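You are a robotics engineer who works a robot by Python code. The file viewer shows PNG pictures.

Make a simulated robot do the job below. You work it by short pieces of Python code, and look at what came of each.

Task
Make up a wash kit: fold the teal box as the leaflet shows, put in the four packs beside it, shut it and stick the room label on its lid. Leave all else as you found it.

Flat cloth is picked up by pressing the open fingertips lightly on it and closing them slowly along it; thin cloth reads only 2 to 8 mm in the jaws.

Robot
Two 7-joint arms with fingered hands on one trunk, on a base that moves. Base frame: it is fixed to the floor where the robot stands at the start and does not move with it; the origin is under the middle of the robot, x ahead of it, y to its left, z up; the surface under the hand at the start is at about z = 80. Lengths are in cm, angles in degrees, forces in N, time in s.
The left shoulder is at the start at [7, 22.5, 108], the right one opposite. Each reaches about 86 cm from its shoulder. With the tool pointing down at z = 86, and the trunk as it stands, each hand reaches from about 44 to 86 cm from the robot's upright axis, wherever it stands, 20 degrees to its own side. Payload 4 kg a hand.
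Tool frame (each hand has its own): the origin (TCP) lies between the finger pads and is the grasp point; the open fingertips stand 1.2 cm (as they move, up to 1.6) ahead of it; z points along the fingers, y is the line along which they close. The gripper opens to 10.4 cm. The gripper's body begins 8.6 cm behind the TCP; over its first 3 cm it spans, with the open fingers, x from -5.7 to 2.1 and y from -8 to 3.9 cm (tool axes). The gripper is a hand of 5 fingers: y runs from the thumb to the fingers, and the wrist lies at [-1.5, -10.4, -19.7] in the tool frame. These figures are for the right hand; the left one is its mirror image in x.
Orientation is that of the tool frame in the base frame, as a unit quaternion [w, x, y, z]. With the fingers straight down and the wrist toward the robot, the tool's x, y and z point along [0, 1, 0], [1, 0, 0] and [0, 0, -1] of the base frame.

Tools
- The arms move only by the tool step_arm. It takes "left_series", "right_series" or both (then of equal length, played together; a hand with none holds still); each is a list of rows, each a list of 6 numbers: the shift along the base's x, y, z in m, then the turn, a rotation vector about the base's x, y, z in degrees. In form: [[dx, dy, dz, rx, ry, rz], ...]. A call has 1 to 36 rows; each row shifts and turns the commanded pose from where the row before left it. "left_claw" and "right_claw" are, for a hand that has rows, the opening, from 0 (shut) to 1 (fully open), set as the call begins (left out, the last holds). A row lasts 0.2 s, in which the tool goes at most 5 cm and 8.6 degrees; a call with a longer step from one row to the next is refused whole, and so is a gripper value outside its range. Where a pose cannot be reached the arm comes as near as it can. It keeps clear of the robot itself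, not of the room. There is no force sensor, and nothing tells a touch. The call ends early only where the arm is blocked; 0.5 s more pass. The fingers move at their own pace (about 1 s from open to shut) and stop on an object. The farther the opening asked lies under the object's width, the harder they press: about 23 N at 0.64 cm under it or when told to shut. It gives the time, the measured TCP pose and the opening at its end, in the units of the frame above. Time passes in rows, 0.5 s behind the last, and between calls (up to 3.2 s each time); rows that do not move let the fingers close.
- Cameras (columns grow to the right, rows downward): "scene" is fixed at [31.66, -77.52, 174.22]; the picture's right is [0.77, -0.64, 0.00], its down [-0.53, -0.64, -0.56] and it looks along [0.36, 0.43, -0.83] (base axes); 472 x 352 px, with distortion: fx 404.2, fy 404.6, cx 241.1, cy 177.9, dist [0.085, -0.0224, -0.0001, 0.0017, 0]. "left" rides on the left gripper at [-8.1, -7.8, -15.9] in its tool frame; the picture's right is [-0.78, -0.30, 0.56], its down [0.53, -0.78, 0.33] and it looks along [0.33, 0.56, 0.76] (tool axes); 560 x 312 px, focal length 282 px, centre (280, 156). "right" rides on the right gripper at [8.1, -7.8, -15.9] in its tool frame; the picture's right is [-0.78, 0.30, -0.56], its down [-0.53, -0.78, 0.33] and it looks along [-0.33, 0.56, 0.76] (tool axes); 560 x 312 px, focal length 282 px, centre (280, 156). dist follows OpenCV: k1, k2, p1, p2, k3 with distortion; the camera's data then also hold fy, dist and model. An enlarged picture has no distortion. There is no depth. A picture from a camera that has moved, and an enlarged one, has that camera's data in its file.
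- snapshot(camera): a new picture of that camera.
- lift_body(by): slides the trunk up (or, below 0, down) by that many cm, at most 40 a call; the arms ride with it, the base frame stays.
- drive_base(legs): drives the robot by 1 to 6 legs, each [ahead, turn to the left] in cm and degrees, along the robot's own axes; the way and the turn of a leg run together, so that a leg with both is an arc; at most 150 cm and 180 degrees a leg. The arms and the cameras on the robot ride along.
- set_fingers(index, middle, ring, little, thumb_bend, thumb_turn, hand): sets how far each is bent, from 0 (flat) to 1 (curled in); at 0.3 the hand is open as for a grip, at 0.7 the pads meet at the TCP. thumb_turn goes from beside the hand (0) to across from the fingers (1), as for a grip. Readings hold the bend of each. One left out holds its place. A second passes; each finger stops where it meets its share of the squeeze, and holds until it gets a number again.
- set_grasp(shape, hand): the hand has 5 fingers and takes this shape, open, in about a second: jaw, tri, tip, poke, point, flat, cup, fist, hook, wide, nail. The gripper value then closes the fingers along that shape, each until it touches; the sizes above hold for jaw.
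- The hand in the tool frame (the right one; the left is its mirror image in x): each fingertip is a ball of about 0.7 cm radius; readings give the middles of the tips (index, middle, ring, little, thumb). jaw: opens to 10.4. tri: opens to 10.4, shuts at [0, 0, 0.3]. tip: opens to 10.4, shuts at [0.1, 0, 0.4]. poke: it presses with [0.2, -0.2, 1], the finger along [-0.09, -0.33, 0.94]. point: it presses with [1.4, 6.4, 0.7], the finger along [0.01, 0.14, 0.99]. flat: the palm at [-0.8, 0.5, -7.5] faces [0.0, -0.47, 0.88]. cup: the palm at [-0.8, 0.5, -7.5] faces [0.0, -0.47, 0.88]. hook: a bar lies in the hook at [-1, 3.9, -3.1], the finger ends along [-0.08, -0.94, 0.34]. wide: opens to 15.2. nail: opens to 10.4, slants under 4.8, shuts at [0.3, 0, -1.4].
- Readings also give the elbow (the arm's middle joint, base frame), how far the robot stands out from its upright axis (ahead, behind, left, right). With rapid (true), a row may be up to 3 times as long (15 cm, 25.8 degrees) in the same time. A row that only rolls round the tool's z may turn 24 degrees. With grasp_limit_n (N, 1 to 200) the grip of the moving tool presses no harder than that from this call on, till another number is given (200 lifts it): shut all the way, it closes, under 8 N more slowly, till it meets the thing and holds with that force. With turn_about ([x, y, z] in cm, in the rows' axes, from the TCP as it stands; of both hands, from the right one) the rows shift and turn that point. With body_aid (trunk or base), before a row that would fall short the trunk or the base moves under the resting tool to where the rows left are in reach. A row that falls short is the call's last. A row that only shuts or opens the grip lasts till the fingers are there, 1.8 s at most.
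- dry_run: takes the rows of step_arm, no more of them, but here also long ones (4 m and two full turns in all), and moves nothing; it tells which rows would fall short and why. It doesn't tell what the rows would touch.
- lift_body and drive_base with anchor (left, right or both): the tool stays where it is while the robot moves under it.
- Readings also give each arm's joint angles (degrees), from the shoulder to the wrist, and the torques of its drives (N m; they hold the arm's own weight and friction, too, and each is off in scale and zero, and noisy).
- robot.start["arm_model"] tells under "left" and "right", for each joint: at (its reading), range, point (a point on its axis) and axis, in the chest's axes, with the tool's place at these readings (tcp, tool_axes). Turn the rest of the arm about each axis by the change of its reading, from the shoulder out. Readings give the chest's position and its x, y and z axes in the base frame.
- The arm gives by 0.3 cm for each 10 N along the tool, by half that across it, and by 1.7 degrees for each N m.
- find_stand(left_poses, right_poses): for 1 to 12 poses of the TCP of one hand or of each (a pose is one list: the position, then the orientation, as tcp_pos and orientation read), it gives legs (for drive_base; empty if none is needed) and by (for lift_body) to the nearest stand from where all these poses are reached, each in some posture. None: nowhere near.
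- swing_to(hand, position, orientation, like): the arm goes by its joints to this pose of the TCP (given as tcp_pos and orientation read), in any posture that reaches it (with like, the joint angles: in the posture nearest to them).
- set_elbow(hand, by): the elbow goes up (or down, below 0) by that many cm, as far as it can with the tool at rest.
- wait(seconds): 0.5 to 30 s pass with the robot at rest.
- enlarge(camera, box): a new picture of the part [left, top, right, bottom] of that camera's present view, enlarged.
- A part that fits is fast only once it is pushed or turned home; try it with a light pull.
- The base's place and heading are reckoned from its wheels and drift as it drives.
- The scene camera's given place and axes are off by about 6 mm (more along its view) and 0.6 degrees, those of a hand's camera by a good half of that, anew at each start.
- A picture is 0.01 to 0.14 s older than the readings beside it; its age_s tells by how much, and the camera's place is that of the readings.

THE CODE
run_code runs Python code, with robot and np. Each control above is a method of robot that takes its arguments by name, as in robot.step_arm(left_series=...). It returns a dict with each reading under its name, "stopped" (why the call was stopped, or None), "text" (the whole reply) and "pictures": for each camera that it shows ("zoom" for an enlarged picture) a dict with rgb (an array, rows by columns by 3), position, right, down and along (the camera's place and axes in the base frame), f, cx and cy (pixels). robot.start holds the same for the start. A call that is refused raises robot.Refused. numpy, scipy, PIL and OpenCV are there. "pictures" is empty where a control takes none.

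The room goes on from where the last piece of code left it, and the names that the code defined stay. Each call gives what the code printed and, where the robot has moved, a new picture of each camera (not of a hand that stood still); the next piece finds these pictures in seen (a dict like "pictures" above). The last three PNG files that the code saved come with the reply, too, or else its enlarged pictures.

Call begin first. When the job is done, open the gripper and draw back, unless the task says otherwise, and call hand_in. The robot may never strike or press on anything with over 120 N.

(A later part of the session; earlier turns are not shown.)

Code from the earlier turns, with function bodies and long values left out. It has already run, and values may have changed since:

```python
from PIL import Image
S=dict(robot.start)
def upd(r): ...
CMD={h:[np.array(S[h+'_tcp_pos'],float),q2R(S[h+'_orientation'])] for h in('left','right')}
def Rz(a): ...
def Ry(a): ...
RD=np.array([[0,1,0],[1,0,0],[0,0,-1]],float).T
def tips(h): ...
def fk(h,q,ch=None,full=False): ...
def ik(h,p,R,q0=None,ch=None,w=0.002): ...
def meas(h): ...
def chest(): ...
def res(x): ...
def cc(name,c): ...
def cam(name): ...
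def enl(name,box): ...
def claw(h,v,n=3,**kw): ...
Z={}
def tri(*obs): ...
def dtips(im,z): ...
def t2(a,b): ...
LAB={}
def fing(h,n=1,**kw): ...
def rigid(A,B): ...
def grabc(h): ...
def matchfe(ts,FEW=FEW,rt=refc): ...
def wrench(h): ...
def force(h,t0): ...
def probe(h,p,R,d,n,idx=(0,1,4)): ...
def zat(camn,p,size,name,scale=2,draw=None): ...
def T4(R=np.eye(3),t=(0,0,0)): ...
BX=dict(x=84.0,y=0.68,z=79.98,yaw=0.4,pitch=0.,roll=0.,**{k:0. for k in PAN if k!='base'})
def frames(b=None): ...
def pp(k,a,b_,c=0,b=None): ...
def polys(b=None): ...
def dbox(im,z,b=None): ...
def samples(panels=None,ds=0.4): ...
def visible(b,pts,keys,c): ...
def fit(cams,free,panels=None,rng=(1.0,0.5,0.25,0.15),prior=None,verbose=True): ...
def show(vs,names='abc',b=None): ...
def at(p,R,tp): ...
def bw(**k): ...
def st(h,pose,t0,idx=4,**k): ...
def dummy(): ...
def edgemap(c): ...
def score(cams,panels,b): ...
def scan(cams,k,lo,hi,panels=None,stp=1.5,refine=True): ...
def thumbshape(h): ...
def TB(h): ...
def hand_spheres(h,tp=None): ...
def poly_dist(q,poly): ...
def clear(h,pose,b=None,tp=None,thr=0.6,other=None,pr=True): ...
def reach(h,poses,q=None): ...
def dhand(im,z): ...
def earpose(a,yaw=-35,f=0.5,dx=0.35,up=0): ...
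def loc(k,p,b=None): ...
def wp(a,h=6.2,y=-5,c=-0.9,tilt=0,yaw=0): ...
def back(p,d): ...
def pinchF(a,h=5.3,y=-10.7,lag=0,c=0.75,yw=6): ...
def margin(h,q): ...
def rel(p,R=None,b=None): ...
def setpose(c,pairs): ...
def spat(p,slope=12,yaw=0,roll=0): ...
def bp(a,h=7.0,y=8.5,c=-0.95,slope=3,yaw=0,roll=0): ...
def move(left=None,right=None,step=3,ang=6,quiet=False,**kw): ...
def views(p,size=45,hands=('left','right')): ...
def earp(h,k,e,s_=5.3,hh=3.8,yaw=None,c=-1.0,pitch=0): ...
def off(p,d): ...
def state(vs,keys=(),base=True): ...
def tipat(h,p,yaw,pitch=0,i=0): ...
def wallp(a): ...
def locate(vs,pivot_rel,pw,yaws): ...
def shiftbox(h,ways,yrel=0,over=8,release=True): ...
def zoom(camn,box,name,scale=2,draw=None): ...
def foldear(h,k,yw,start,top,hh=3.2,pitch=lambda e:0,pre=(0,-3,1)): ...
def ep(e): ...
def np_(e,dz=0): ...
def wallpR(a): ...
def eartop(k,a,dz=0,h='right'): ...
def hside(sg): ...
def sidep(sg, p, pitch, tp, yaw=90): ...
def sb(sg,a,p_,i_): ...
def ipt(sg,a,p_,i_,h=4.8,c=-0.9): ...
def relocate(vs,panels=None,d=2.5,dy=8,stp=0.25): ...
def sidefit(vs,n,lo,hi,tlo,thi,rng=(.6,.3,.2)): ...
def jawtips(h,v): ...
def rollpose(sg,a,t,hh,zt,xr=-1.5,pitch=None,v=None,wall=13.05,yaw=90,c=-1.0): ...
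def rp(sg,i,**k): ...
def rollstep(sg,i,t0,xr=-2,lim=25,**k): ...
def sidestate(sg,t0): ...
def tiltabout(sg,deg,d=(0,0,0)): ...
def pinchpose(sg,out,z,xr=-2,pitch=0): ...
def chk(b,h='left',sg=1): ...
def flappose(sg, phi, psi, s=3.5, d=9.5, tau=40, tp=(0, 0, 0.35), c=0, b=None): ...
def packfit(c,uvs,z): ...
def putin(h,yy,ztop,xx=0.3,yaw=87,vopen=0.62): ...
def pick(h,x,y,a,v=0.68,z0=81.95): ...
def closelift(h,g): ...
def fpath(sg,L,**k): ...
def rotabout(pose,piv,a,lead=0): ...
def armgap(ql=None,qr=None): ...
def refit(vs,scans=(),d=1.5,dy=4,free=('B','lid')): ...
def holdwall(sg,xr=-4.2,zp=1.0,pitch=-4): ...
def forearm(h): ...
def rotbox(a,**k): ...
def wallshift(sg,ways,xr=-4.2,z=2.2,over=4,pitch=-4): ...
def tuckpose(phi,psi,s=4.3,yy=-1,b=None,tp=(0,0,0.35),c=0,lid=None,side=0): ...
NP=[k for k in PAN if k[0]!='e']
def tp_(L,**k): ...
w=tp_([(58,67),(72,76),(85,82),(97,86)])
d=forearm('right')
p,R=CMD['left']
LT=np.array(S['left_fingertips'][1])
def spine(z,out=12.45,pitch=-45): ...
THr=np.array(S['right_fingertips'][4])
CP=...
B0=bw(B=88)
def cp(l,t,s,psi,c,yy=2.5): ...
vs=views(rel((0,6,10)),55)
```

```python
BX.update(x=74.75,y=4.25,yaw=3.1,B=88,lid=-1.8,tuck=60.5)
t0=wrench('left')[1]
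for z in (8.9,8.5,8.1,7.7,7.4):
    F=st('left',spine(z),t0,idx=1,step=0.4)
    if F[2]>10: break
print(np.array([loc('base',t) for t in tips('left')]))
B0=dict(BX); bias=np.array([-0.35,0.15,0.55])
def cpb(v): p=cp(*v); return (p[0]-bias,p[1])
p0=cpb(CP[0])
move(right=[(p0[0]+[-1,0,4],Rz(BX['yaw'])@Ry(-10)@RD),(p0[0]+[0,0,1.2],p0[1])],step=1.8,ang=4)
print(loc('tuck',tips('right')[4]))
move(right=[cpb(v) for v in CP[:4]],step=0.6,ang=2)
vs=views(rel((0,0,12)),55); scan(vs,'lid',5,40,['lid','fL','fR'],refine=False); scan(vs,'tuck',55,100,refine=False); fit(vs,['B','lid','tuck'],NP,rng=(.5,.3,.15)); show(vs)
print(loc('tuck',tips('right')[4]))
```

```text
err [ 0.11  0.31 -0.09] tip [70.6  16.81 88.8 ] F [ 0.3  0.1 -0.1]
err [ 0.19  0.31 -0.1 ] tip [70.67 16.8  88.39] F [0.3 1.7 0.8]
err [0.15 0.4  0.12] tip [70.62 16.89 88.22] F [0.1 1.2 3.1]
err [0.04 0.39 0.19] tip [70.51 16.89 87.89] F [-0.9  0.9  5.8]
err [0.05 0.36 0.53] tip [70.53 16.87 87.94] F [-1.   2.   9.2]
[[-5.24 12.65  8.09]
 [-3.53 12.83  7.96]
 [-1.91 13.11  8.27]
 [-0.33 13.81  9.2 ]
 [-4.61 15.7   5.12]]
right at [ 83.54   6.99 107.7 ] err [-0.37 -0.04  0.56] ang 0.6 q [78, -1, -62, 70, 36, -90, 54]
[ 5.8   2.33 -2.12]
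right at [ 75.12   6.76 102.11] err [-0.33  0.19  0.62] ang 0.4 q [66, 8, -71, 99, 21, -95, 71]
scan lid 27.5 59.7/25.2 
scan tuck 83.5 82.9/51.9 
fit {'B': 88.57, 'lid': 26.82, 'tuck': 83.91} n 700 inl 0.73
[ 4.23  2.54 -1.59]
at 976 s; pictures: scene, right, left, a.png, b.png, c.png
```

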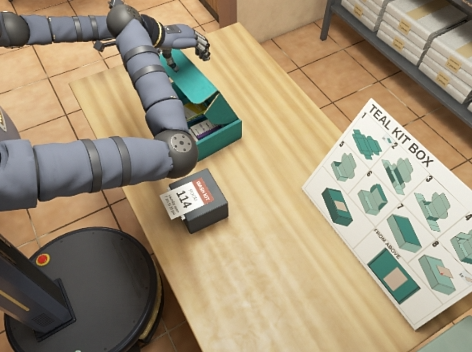

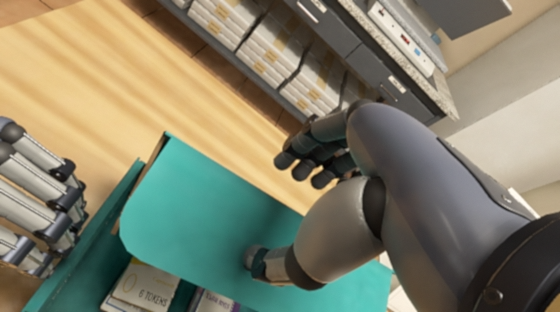

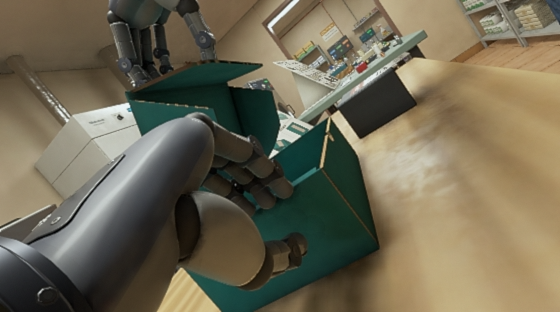

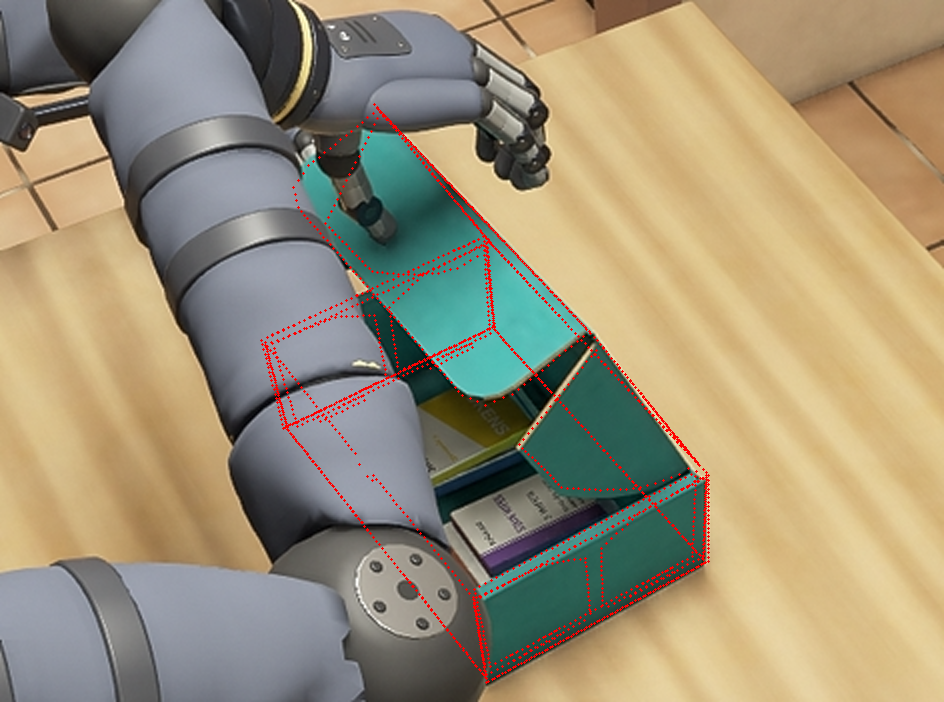

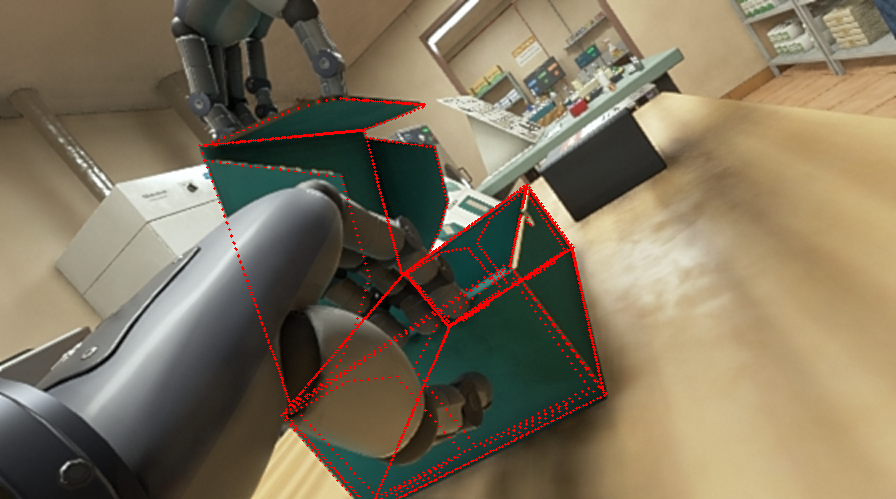

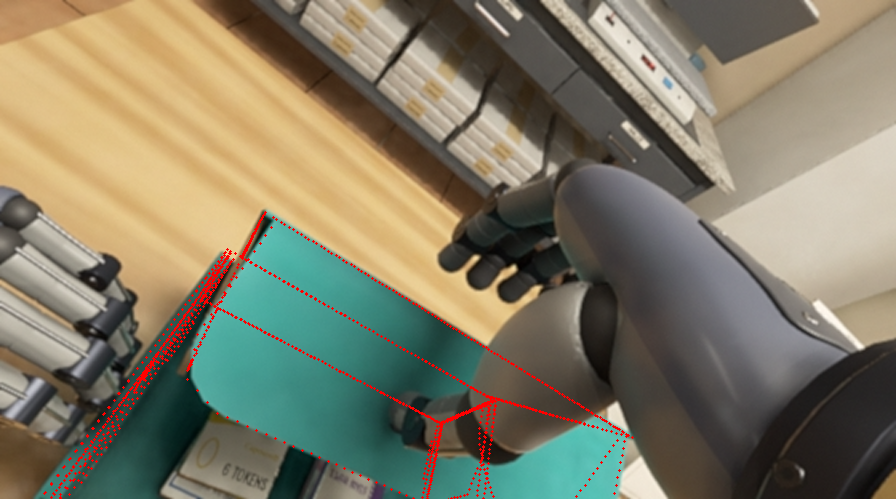

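```python
CP2=[(35,88,4.25,15,-1.5),(45,95,4.2,19,-1.3),(52,101,4.15,22,-1.15),(56,105,4.1,24,-1.05)]
move(right=[cpb(v) for v in CP2],step=0.6,ang=2); forearm('right')
vs=views(rel((-2,0,10)),50); scan(vs,'lid',40,70,['lid','fL','fR'],refine=False); scan(vs,'tuck',80,120,refine=False); fit(vs,['x','y','yaw','B','lid','tuck'],NP,rng=(.5,.3,.15)); show(vs)
print(loc('tuck',tips('right')[4]),'tip',loc('base',pp('tuck',6.95,0,0)),np.round(force('left',t0),1))
```

```text
right at [71.09  6.51 94.91] err [-0.55  0.14  0.84] ang 0.5 q [58, 11, -86, 107, -2, -93, 84]
elbow [ 54. -27. 106.] wrist [ 54.   4. 109.] axis-to-dispenser 18.7
scan lid 56.5 36.7/22.0 
scan tuck 102.5 77.8/43.3 
fit {'x': 74.65, 'y': 4.29, 'yaw': 3.25, 'B': 92.57, 'lid': 51.04, 'tuck': 106.74} n 979 inl 0.82
[ 3.74  2.44 -0.83] tip [-7.06  0.    9.92] [ 0.6 -1.4 11.3]
at 980 s; pictures: scene, right, a.png, b.png, c.png
```

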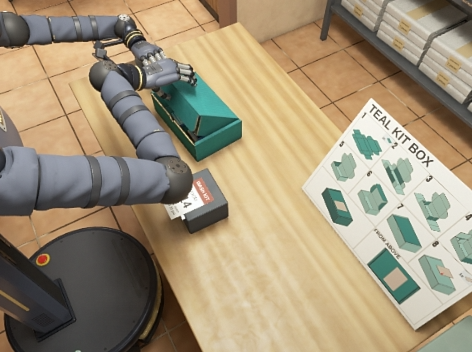

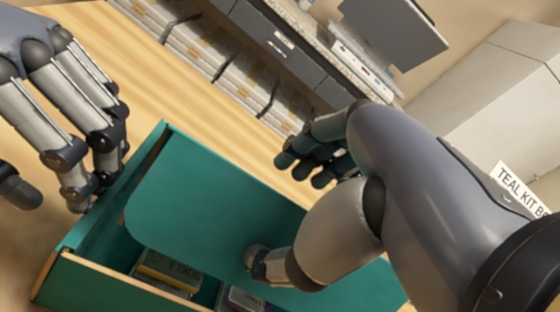

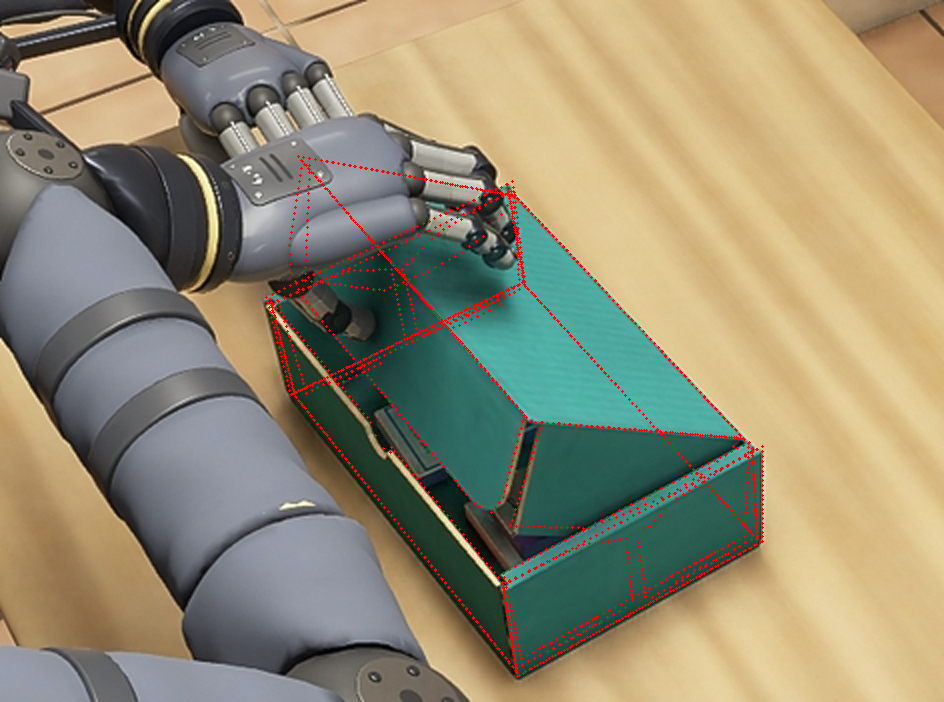

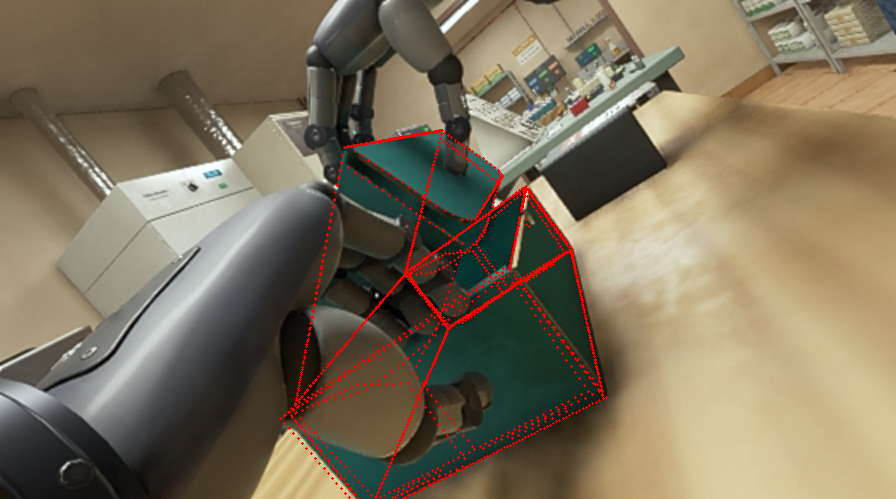

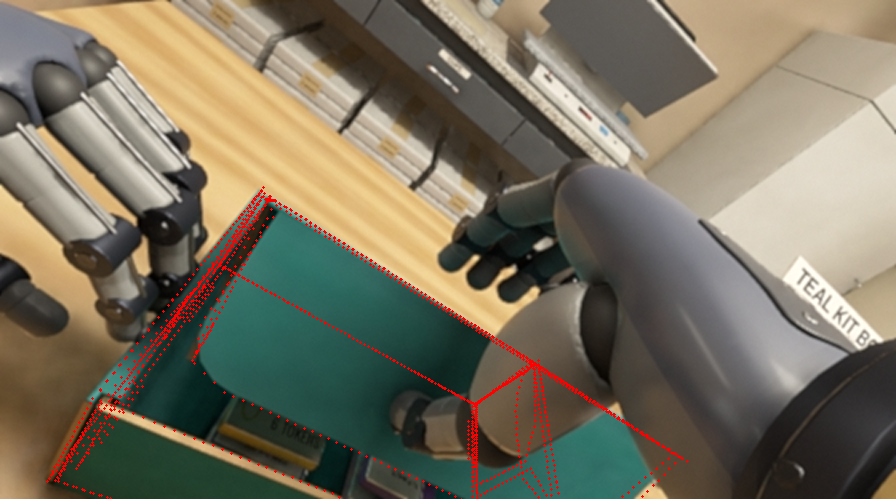

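```python
def thumbto(x,z,psi):
    # move so that the measured thumb tip comes to (x,z) in the box frame
    cur=loc('base',tips('right')[4]); tpn=np.array(S['right_fingertips'][4]); p,R=CMD['right']
    w=p+R@tpn+Rz(BX['yaw'])@np.array([x-cur[0],0,z-cur[2]])
    move(right=at(w,Rz(BX['yaw'])@Ry(-psi)@RD,tpn),step=0.4,ang=1.5,quiet=True)
    print('thumb',loc('base',tips('right')[4]),'index',loc('lid',tips('right')[0]))
def tuckfit(size=40):
    global vs
    vs=views(rel((-4,0,9)),size); scan(vs,'lid',BX['lid']-3,BX['lid']+15,['lid','tuck'],stp=1,refine=False); fit(vs,['x','y','yaw','F','B','lid','tuck'],NP,rng=(.5,.3,.15)); show(vs)
    print('thumb on tuck',loc('tuck',tips('right')[4]),'tip',loc('F',pp('tuck',6.95,0,0)),'lid plane',BX['B']+BX['lid'])
print(loc('base',tips('right')[4]))
thumbto(-7.25,11.5,26)
tuckfit()
```

```text
[-6.76  2.44 13.22]
thumb [-6.91  2.3  11.16] index [10.15  2.84 -0.66]
scan lid 58.04086876480625 47.6/29.9 
fit {'x': 74.63, 'y': 4.31, 'yaw': 3.06, 'F': 90.57, 'B': 91.88, 'lid': 59.7, 'tuck': 111.35} n 842 inl 0.79
thumb on tuck [ 3.67  2.26 -0.71] tip [ 7.82 -0.    0.97] lid plane 151.5835857923184
at 981 s; pictures: scene, right, a.png, b.png, c.png
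```

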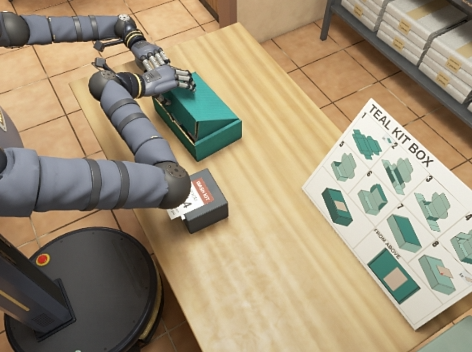

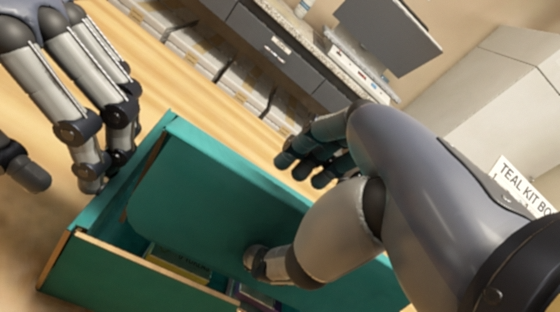

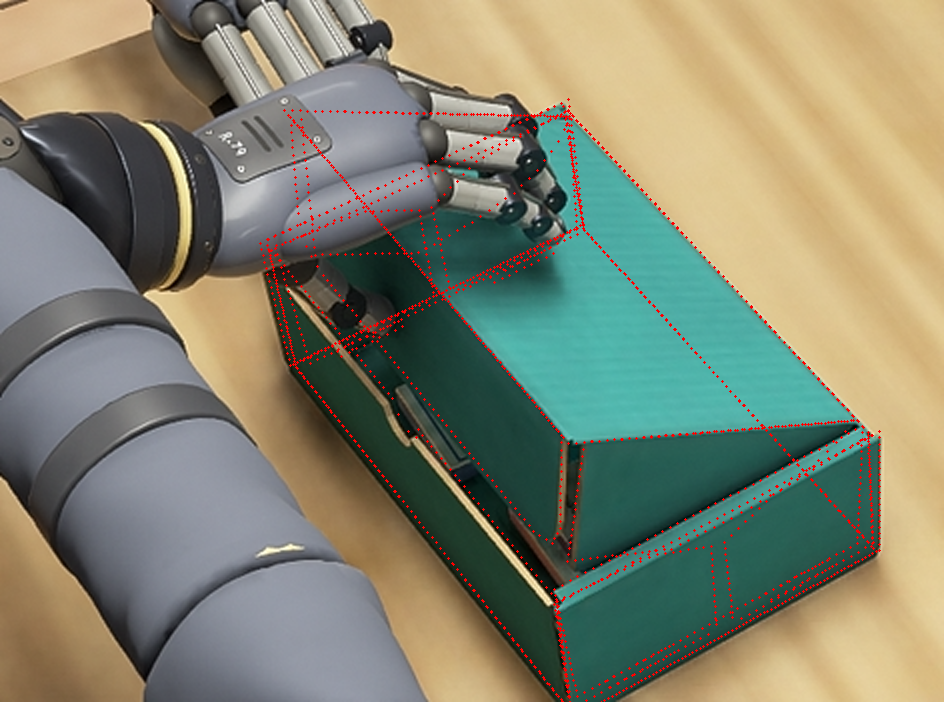

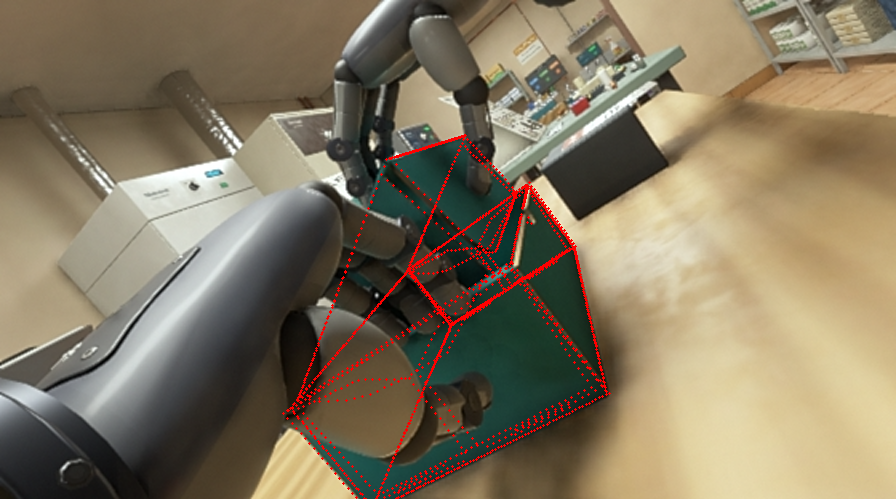

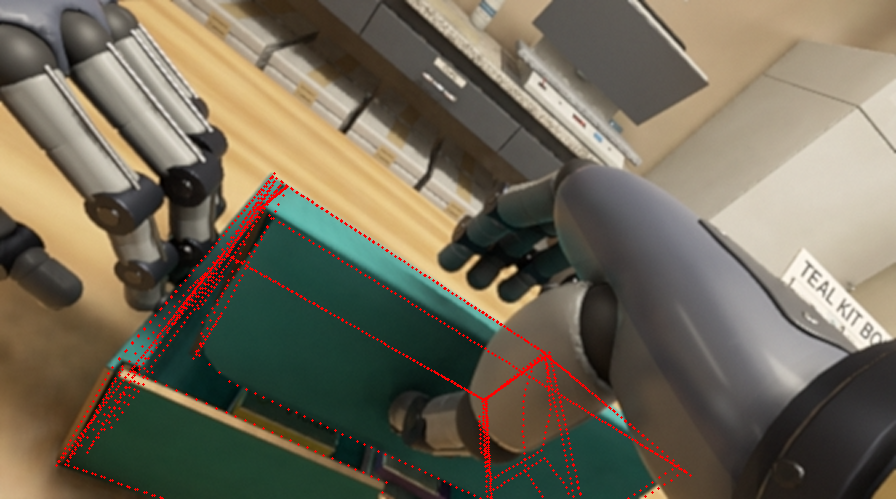

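```python
thumbto(-7.35,10.3,26)
thumbto(-7.75,9.5,25)
tuckfit()
```

```text
thumb [-7.33  2.36 10.36] index [10.05  2.9  -1.05]
thumb [-7.64  2.35  9.51] index [ 9.78  2.97 -0.31]
scan lid 63.69984504467043 53.4/30.9 
fit {'x': 74.62, 'y': 4.26, 'yaw': 3.26, 'F': 90.6, 'B': 91.85, 'lid': 64.21, 'tuck': 108.61} n 791 inl 0.82
thumb on tuck [ 4.26  2.43 -0.96] tip [6.75 0.   0.67] lid plane 156.06222364798856
at 984 s; pictures: scene, right, a.png, b.png, c.png
```

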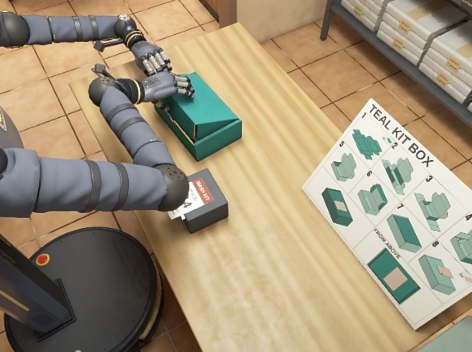

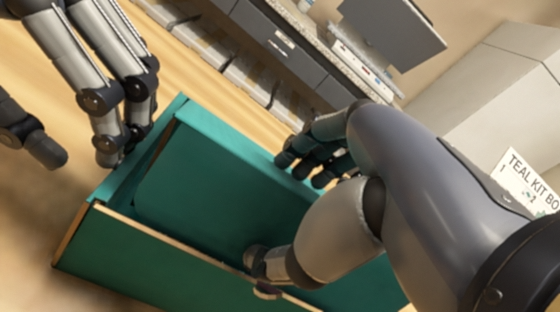

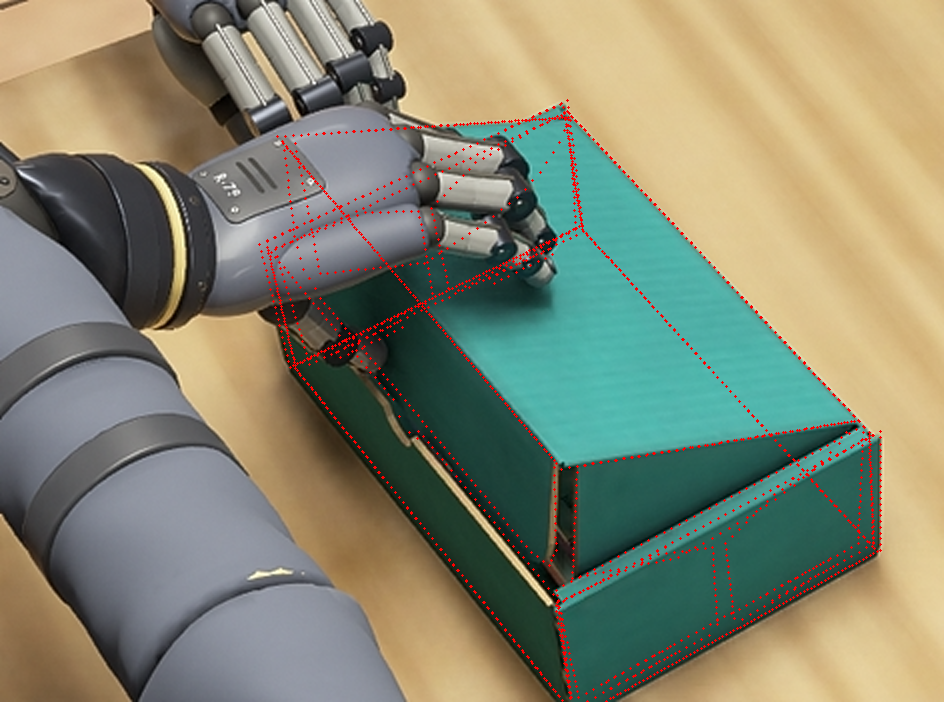

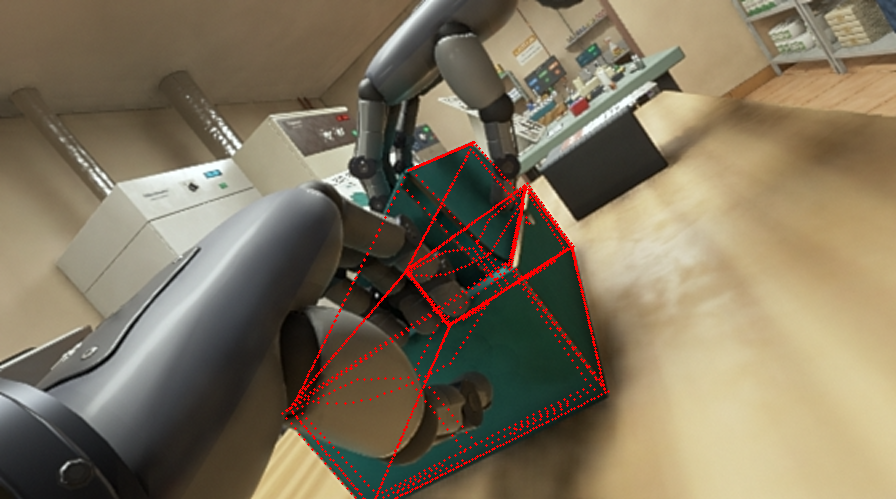

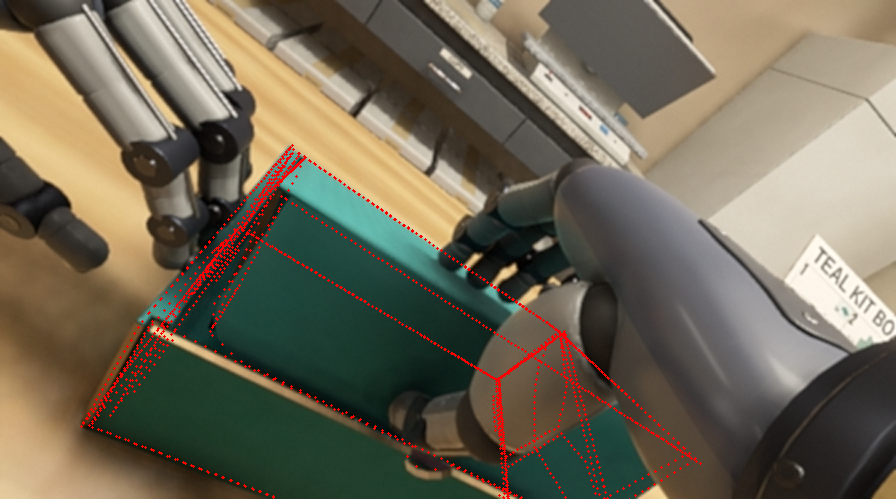

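```python
MT=np.array(S['right_fingertips'][1]); print(loc('lid',tips('right')[1]))
e=meas('right')[0]-CMD['right'][0]; print(e)
B0=dict(BX); ym=loc('base',tips('right')[1])[1]
def lidpush(ang,psi,d=10,c=-1.0):
    b=dict(B0,lid=ang-B0['B']); p=at(pp('lid',d,ym,c,b=b),Rz(B0['yaw'])@Ry(-psi)@RD,MT); return (p[0]-e,p[1])
t0r=wrench('right')[1]
move(right=[lidpush(159,22),lidpush(162,17),lidpush(166,12)],step=0.3,ang=1.5); print(np.round(force('right',t0r),1))
tuckfit()
```

```text
[ 9.67  1.34 -1.13]
[-0.2   0.13  0.66]
right at [68.8   6.26 90.43] err [-0.19  0.06  0.48] ang 0.4 q [55, 11, -84, 105, 7, -92, 83]
[ 3.  -0.7  0.3]
scan lid 76.2100453697877 66.2/32.1 
fit {'x': 74.62, 'y': 4.28, 'yaw': 3.17, 'F': 90.4, 'B': 92.3, 'lid': 74.74, 'tuck': 105.25} n 754 inl 0.82
thumb on tuck [ 1.52  2.29 -2.05] tip [4.01 0.   0.68] lid plane 167.04349200786038
at 986 s; pictures: scene, right, a.png, b.png, c.png
```

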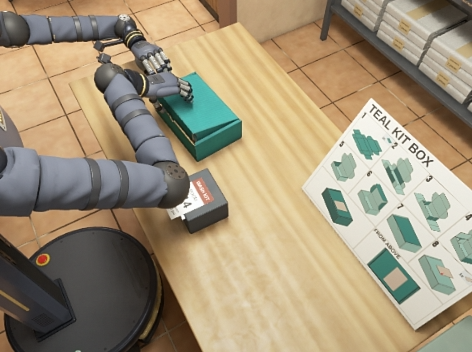

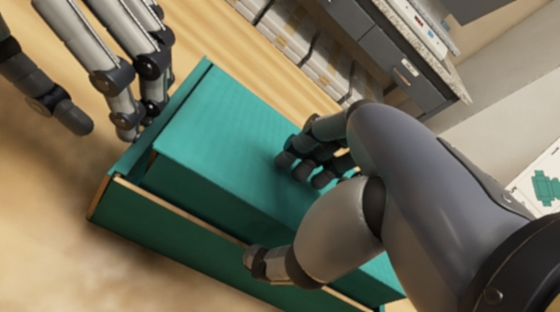

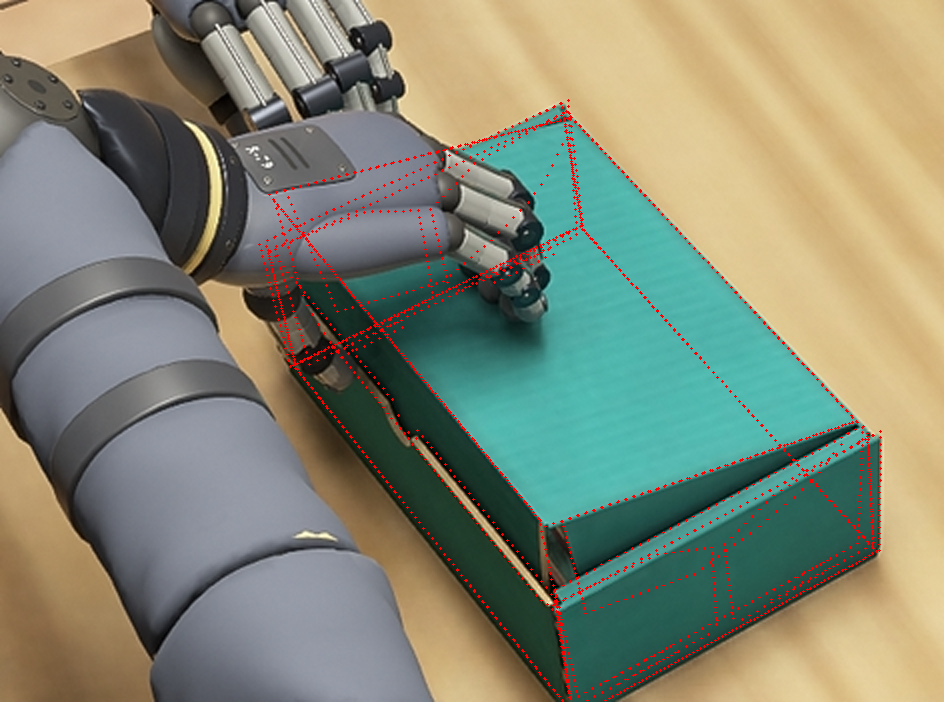

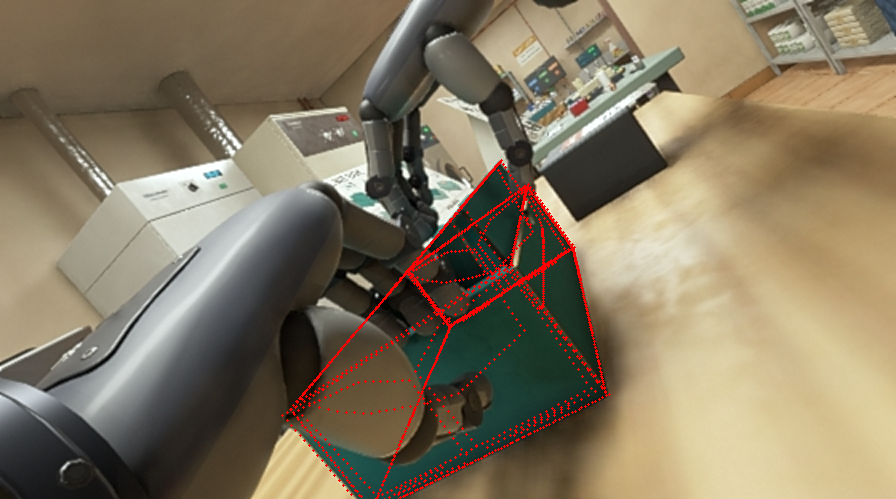

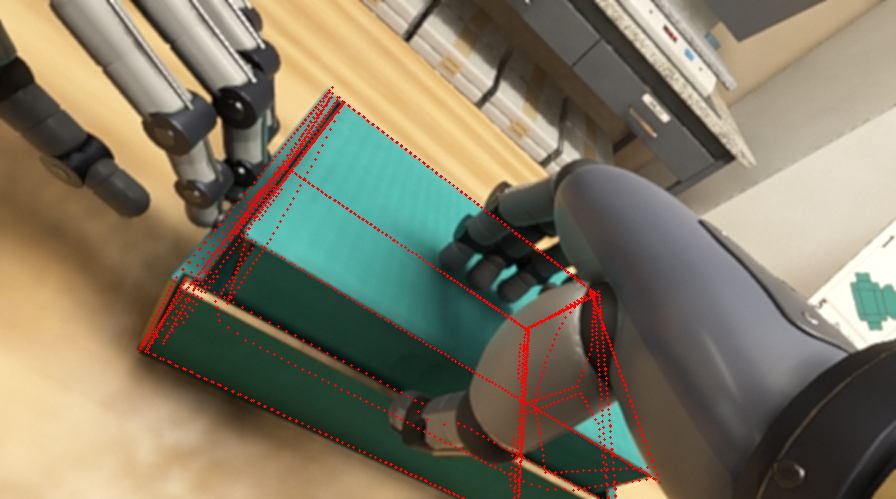

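```python
for ang,psi in [(170,8),(174,5),(177,3),(179,3),(180.5,3)]:
    move(right=lidpush(ang,psi),step=0.3,ang=1.5,quiet=True); F=force('right',t0r)
    print(ang,'tip',loc('base',tips('right')[1]),'err',meas('right')[0]-CMD['right'][0],'F',np.round(F,1))
    if F[2]>12: break
BX['tuck']=90; BX['lid']=179-BX['B']
vs=views(rel((-2,0,7)),40); fit(vs,['x','y','yaw','F','B','lid'],['base','F','lid','SL','SR','PL','PR'],rng=(.5,.3,.15)); show(vs); print(BX['B']+BX['lid'])
```

```text
170 tip [-2.46  1.4  10.33] err [-0.25  0.13  0.64] F [ 3.4 -0.7 -0.6]
174 tip [-2.55  1.28  9.51] err [-0.22  0.16  0.56] F [ 3.4 -0.7 -1.2]
177 tip [-2.64  1.28  9.01] err [-0.29  0.14  0.55] F [ 2.3  0.  -1.3]
179 tip [-2.55  1.15  8.76] err [-0.08  0.1   0.62] F [ 2.4 -0.5 -1.7]
180.5 tip [-2.65  1.33  8.53] err [-0.22  0.14  0.63] F [ 2.7 -0.  -2.7]
fit {'x': 74.65, 'y': 4.31, 'yaw': 3.13, 'F': 89.02, 'B': 94.32, 'lid': 85.11} n 649 inl 0.80
179.42348477645936
at 990 s; pictures: scene, right, a.png, b.png, c.png
```

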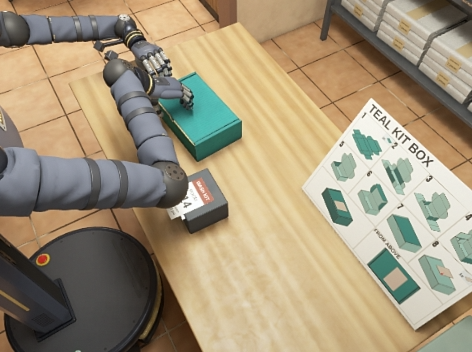

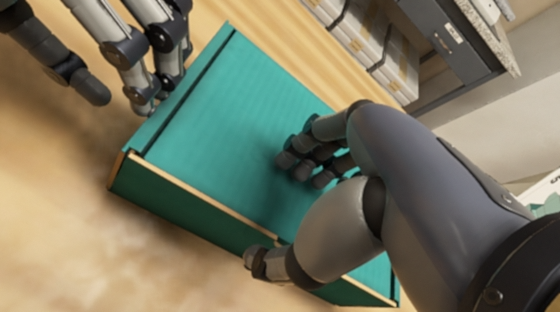

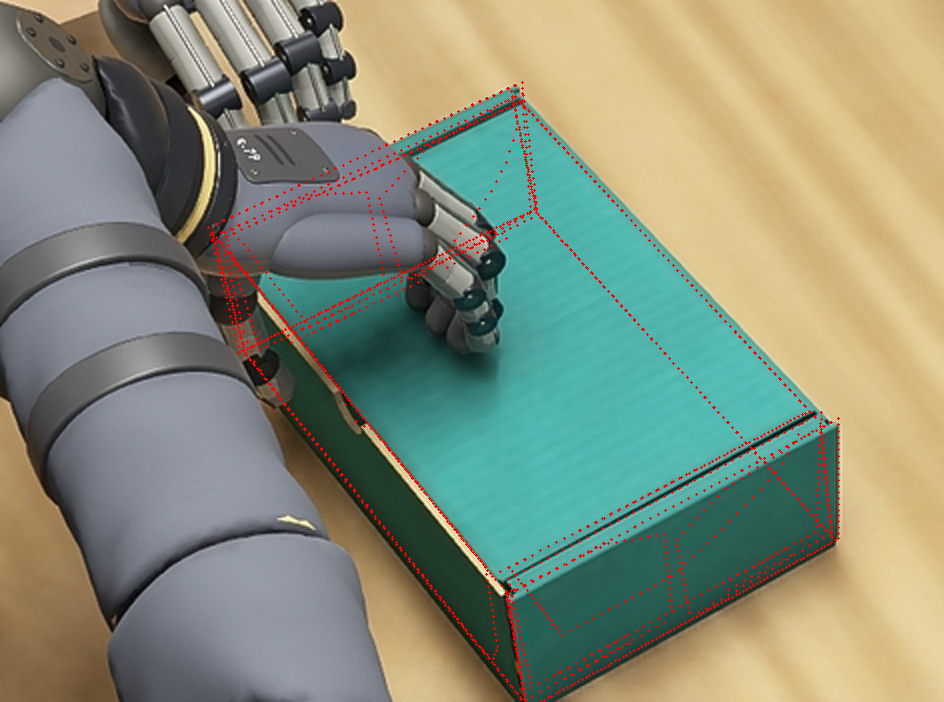

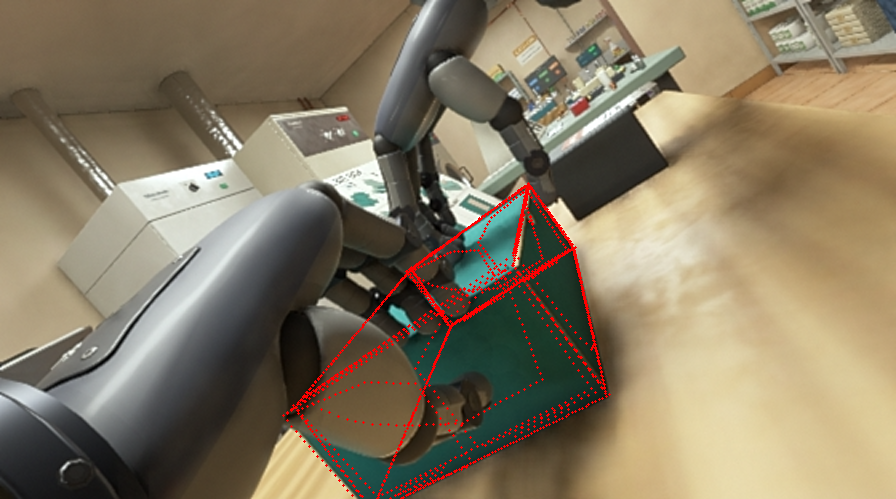

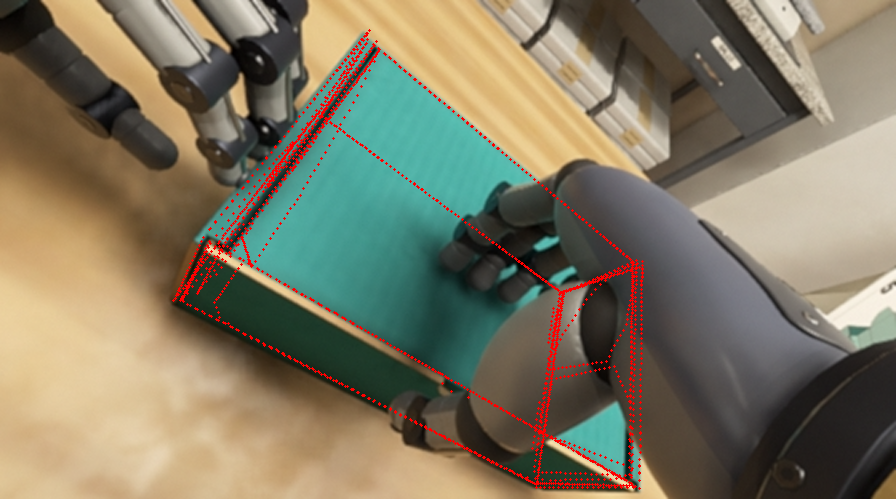

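```python
t1=wrench('right')[1]
for ang in (181.5,182.5,183.5):
    move(right=lidpush(ang,3),step=0.2,ang=1.5,quiet=True); F=force('right',t1)
    print(ang,'tip',loc('base',tips('right')[1]),'err',meas('right')[0]-CMD['right'][0],'F',np.round(F,1))
    if F[2]>3: break
upd(robot.wait(seconds=1.0))
p,R=CMD['right']; move(right=[(p+[0,0,1.5],R),(p+[0,0,5],R)],step=0.5)
upd(robot.wait(seconds=2.0))
vs=views(rel((-2,0,7)),40); scan(vs,'lid',70,92,['lid'],stp=0.5,refine=False); fit(vs,['x','y','yaw','F','B','lid'],['base','F','lid','SL','SR','PL','PR'],rng=(.5,.3,.15)); print(BX['B']+BX['lid'])
for z,n in zip(vs,'abc'): Image.fromarray(z['rgb']).save(n+'.png'); Z[n]=z
```

```text
181.5 tip [-2.69  1.25  8.54] err [-0.2   0.09  0.81] F [-0.6 -1.   1.5]
182.5 tip [-2.58  1.2   8.37] err [-0.08  0.04  0.82] F [-1.1 -1.7  3.2]
right at [68.3   6.17 93.19] err [-0.11 -0.    0.49] ang 0.4 q [58, 10, -78, 104, 20, -96, 77]
scan lid 86.5 74.9/39.9 
fit {'x': 74.64, 'y': 4.3, 'yaw': 3.06, 'F': 89.48, 'B': 93.79, 'lid': 85.74} n 632 inl 0.79
179.5274869787956
at 997 s; pictures: scene, right, a.png, b.png, c.png
```

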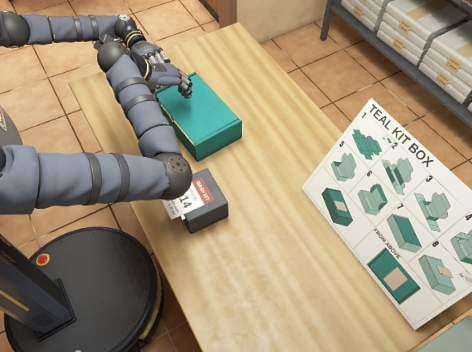

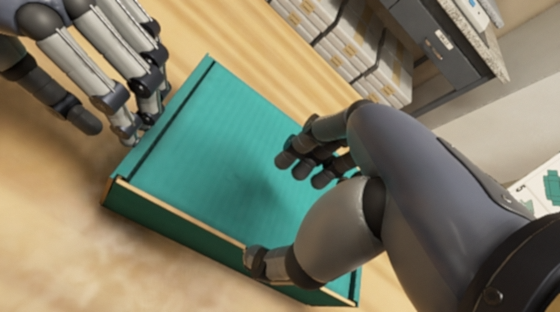

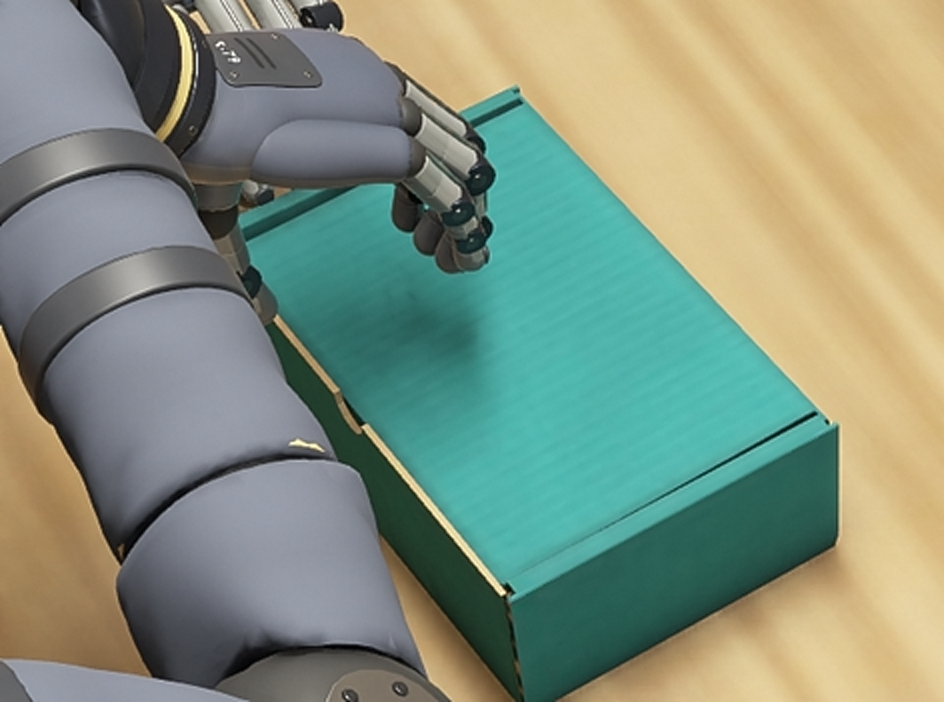

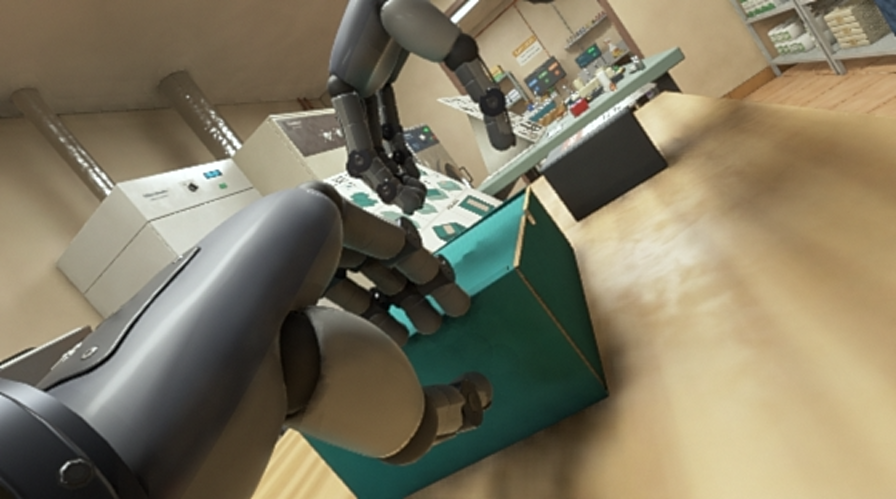

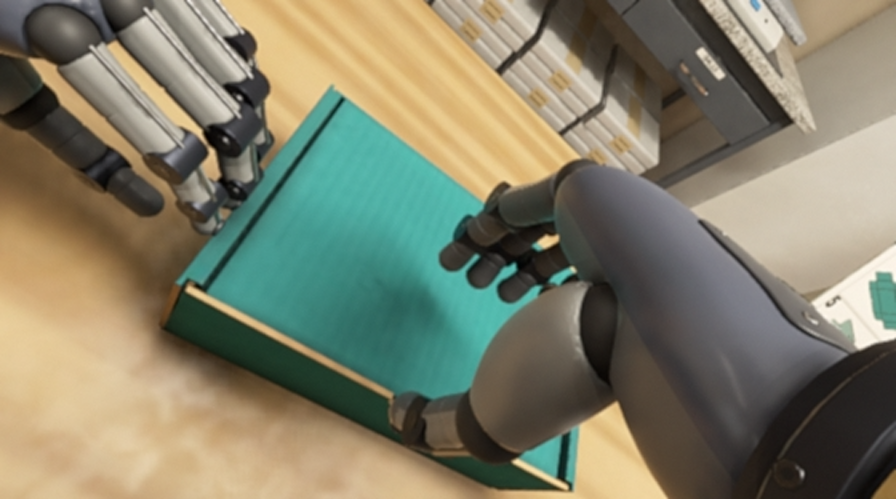

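```python
p,R=CMD['left']; move(left=[(p+[0,0.5,2],R),(p+[-2,8,8],Rz(-70)@Ry(-35)@RD)],step=1.5,ang=5)
print(LAB)
c0=chest(); print(c0[0])
for dz in (0,-10,8):
  for dx in (0,-12):
    ch=(c0[0]+[dx,0,dz],c0[1])
    for pitch in (50,62,75):
        q=np.array([20,40,-40,120,-20,-40,80.]); out=[]
        for P_ in [(53.2,-21.1,87.2),(44,-20.4,90),(69.8,2,90)]:
            R=Rz(-4)@Ry(-pitch)@RD; q,e,a=ik('right',np.array(P_),R,q,ch=ch); out.append('%.1f/%.0f %s el%s'%(e,a,np.round(q).astype(int).tolist(),np.round(fk('right',q,ch,True)[2][3]).astype(int).tolist()))
        print(dz,dx,pitch,*out,sep=' | ')
```

```text
left at [67.36 26.32 94.24] err [0.07 0.21 0.02] ang 0.4 q [15, 64, -26, 94, 138, -55, -86]
{'lab_nl': array([ 52.65, -17.27,  87.17]), 'lab_nr': array([ 52.07, -24.88,  87.23]), 'lab_fl': array([ 64.01, -18.1 ,  87.18]), 'lab_fr': array([ 63.49, -25.67,  87.2 ]), 'd_fl': array([ 66.76, -16.3 ,  87.  ]), 'd_fr': array([ 66.03, -27.85,  86.84]), 'd_nl': array([ 56.1 , -15.6 ,  87.05]), 'bar_l': array([ 55.18, -16.28,  87.17]), 'bar_r': array([ 54.46, -26.25,  87.07])}
[ 18.98  -0.06 123.34]
0 | 0 | 50 | 0.0/0 [-19, 53, -57, 127, -84, -72, 107] el[20, -48, 103] | 0.0/0 [-27, 57, -68, 133, -97, -84, 107] el[18, -49, 106] | 0.0/0 [11, 8, -61, 101, -69, -68, 78] el[33, -25, 91]
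0 | 0 | 62 | 0.0/0 [-17, 50, -59, 118, -99, -77, 117] el[20, -47, 101] | 0.0/0 [-27, 53, -67, 124, -110, -87, 114] el[17, -48, 104] | 0.0/0 [11, 8, -63, 94, -86, -67, 92] el[33, -25, 91]
0 | 0 | 75 | 0.0/0 [-15, 45, -61, 106, -112, -85, 125] el[21, -45, 99] | 0.0/0 [-26, 48, -64, 113, -121, -93, 121] el[16, -46, 102] | 0.0/0 [13, 7, -67, 83, -101, -73, 107] el[34, -25, 91]
0 | -12 | 50 | 0.0/0 [-9, 43, -43, 119, -69, -55, 99] el[12, -44, 98] | 0.0/0 [-18, 51, -51, 132, -78, -67, 100] el[8, -47, 102] | 0.0/0 [29, 5, -61, 82, -58, -63, 85] el[31, -24, 95]
0 | -12 | 62 | 0.0/0 [-5, 43, -52, 110, -88, -63, 115] el[13, -44, 98] | 0.0/0 [-16, 49, -55, 123, -95, -72, 111] el[9, -46, 101] | 0.0/0 [28, 4, -63, 75, -76, -63, 100] el[30, -23, 95]
0 | -12 | 75 | 0.0/0 [1, 41, -59, 99, -102, -75, 127] el[15, -43, 97] | 0.0/0 [-13, 45, -58, 112, -109, -80, 121] el[9, -45, 99] | 0.0/0 [30, 2, -68, 62, -92, -70, 117] el[31, -22, 95]
-10 | 0 | 50 | 1.2/4 [-11, 60, -64, 142, -80, -80, 98] el[23, -50, 95] | 2.5/8 [-9, 60, -92, 142, -105, -98, 98] el[23, -50, 95] | 0.0/0 [17, 6, -60, 115, -59, -76, 61] el[37, -24, 82]
-10 | 0 | 62 | 0.0/0 [-20, 57, -56, 138, -93, -76, 103] el[20, -49, 95] | 0.4/1 [-27, 60, -72, 142, -112, -89, 101] el[18, -50, 97] | 0.0/0 [14, 7, -61, 110, -76, -68, 73] el[35, -25, 82]
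-10 | 0 | 75 | 0.0/0 [-18, 53, -58, 128, -107, -81, 112] el[20, -48, 93] | 0.0/0 [-27, 57, -68, 134, -121, -91, 107] el[18, -49, 96] | 0.0/0 [14, 9, -64, 102, -93, -68, 88] el[35, -26, 82]
-10 | -12 | 50 | 0.0/0 [-9, 45, -34, 136, -52, -57, 78] el[12, -45, 89] | 2.1/6 [11, 60, -80, 142, -74, -87, 96] el[18, -50, 95] | 0.0/0 [37, 8, -62, 96, -44, -72, 72] el[35, -25, 88]
-10 | -12 | 62 | 0.0/0 [-9, 46, -40, 129, -75, -58, 97] el[12, -45, 89] | 0.0/0 [-19, 54, -49, 142, -86, -70, 96] el[8, -48, 93] | 0.0/0 [31, 6, -59, 91, -65, -64, 82] el[32, -24, 86]
-10 | -12 | 75 | 0.0/0 [-4, 47, -49, 119, -94, -67, 113] el[14, -45, 90] | 0.0/0 [-16, 52, -53, 132, -103, -75, 108] el[9, -48, 92] | 0.0/0 [30, 6, -63, 83, -84, -65, 98] el[31, -24, 85]
8 | 0 | 50 | 0.0/0 [-16, 46, -60, 110, -89, -71, 118] el[20, -45, 108] | 0.0/0 [-25, 50, -66, 117, -98, -82, 117] el[17, -47, 111] | 0.0/0 [11, 7, -63, 87, -76, -65, 94] el[33, -25, 99]
8 | 0 | 62 | 0.0/0 [-14, 42, -63, 100, -102, -79, 127] el[21, -43, 106] | 0.0/0 [-25, 45, -65, 106, -110, -87, 124] el[16, -45, 109] | 0.0/0 [12, 6, -66, 77, -92, -70, 108] el[33, -24, 99]
8 | 0 | 75 | 0.0/0 [-11, 37, -64, 86, -113, -89, 136] el[22, -41, 104] | 0.0/0 [-24, 39, -63, 94, -122, -95, 131] el[16, -42, 106] | 0.0/0 [15, 3, -70, 62, -104, -80, 122] el[35, -22, 100]
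8 | -12 | 50 | 0.0/0 [-5, 40, -51, 103, -80, -56, 114] el[13, -42, 105] | 0.0/0 [-16, 46, -55, 115, -85, -66, 112] el[8, -45, 108] | 0.0/0 [28, 2, -64, 67, -67, -59, 101] el[30, -22, 103]
8 | -12 | 62 | 0.0/0 [0, 38, -60, 92, -94, -68, 128] el[15, -42, 104] | 0.0/0 [-13, 43, -59, 105, -100, -75, 123] el[9, -44, 106] | 0.0/0 [29, 0, -68, 55, -83, -65, 118] el[30, -21, 103]
8 | -12 | 75 | 0.0/0 [5, 33, -65, 78, -105, -81, 138] el[17, -39, 103] | 0.0/0 [-10, 38, -61, 93, -112, -84, 132] el[10, -41, 104] | 0.0/0 [32, -8, -74, 33, -94, -77, 137] el[31, -16, 104]
at 999 s; pictures: scene, left
```

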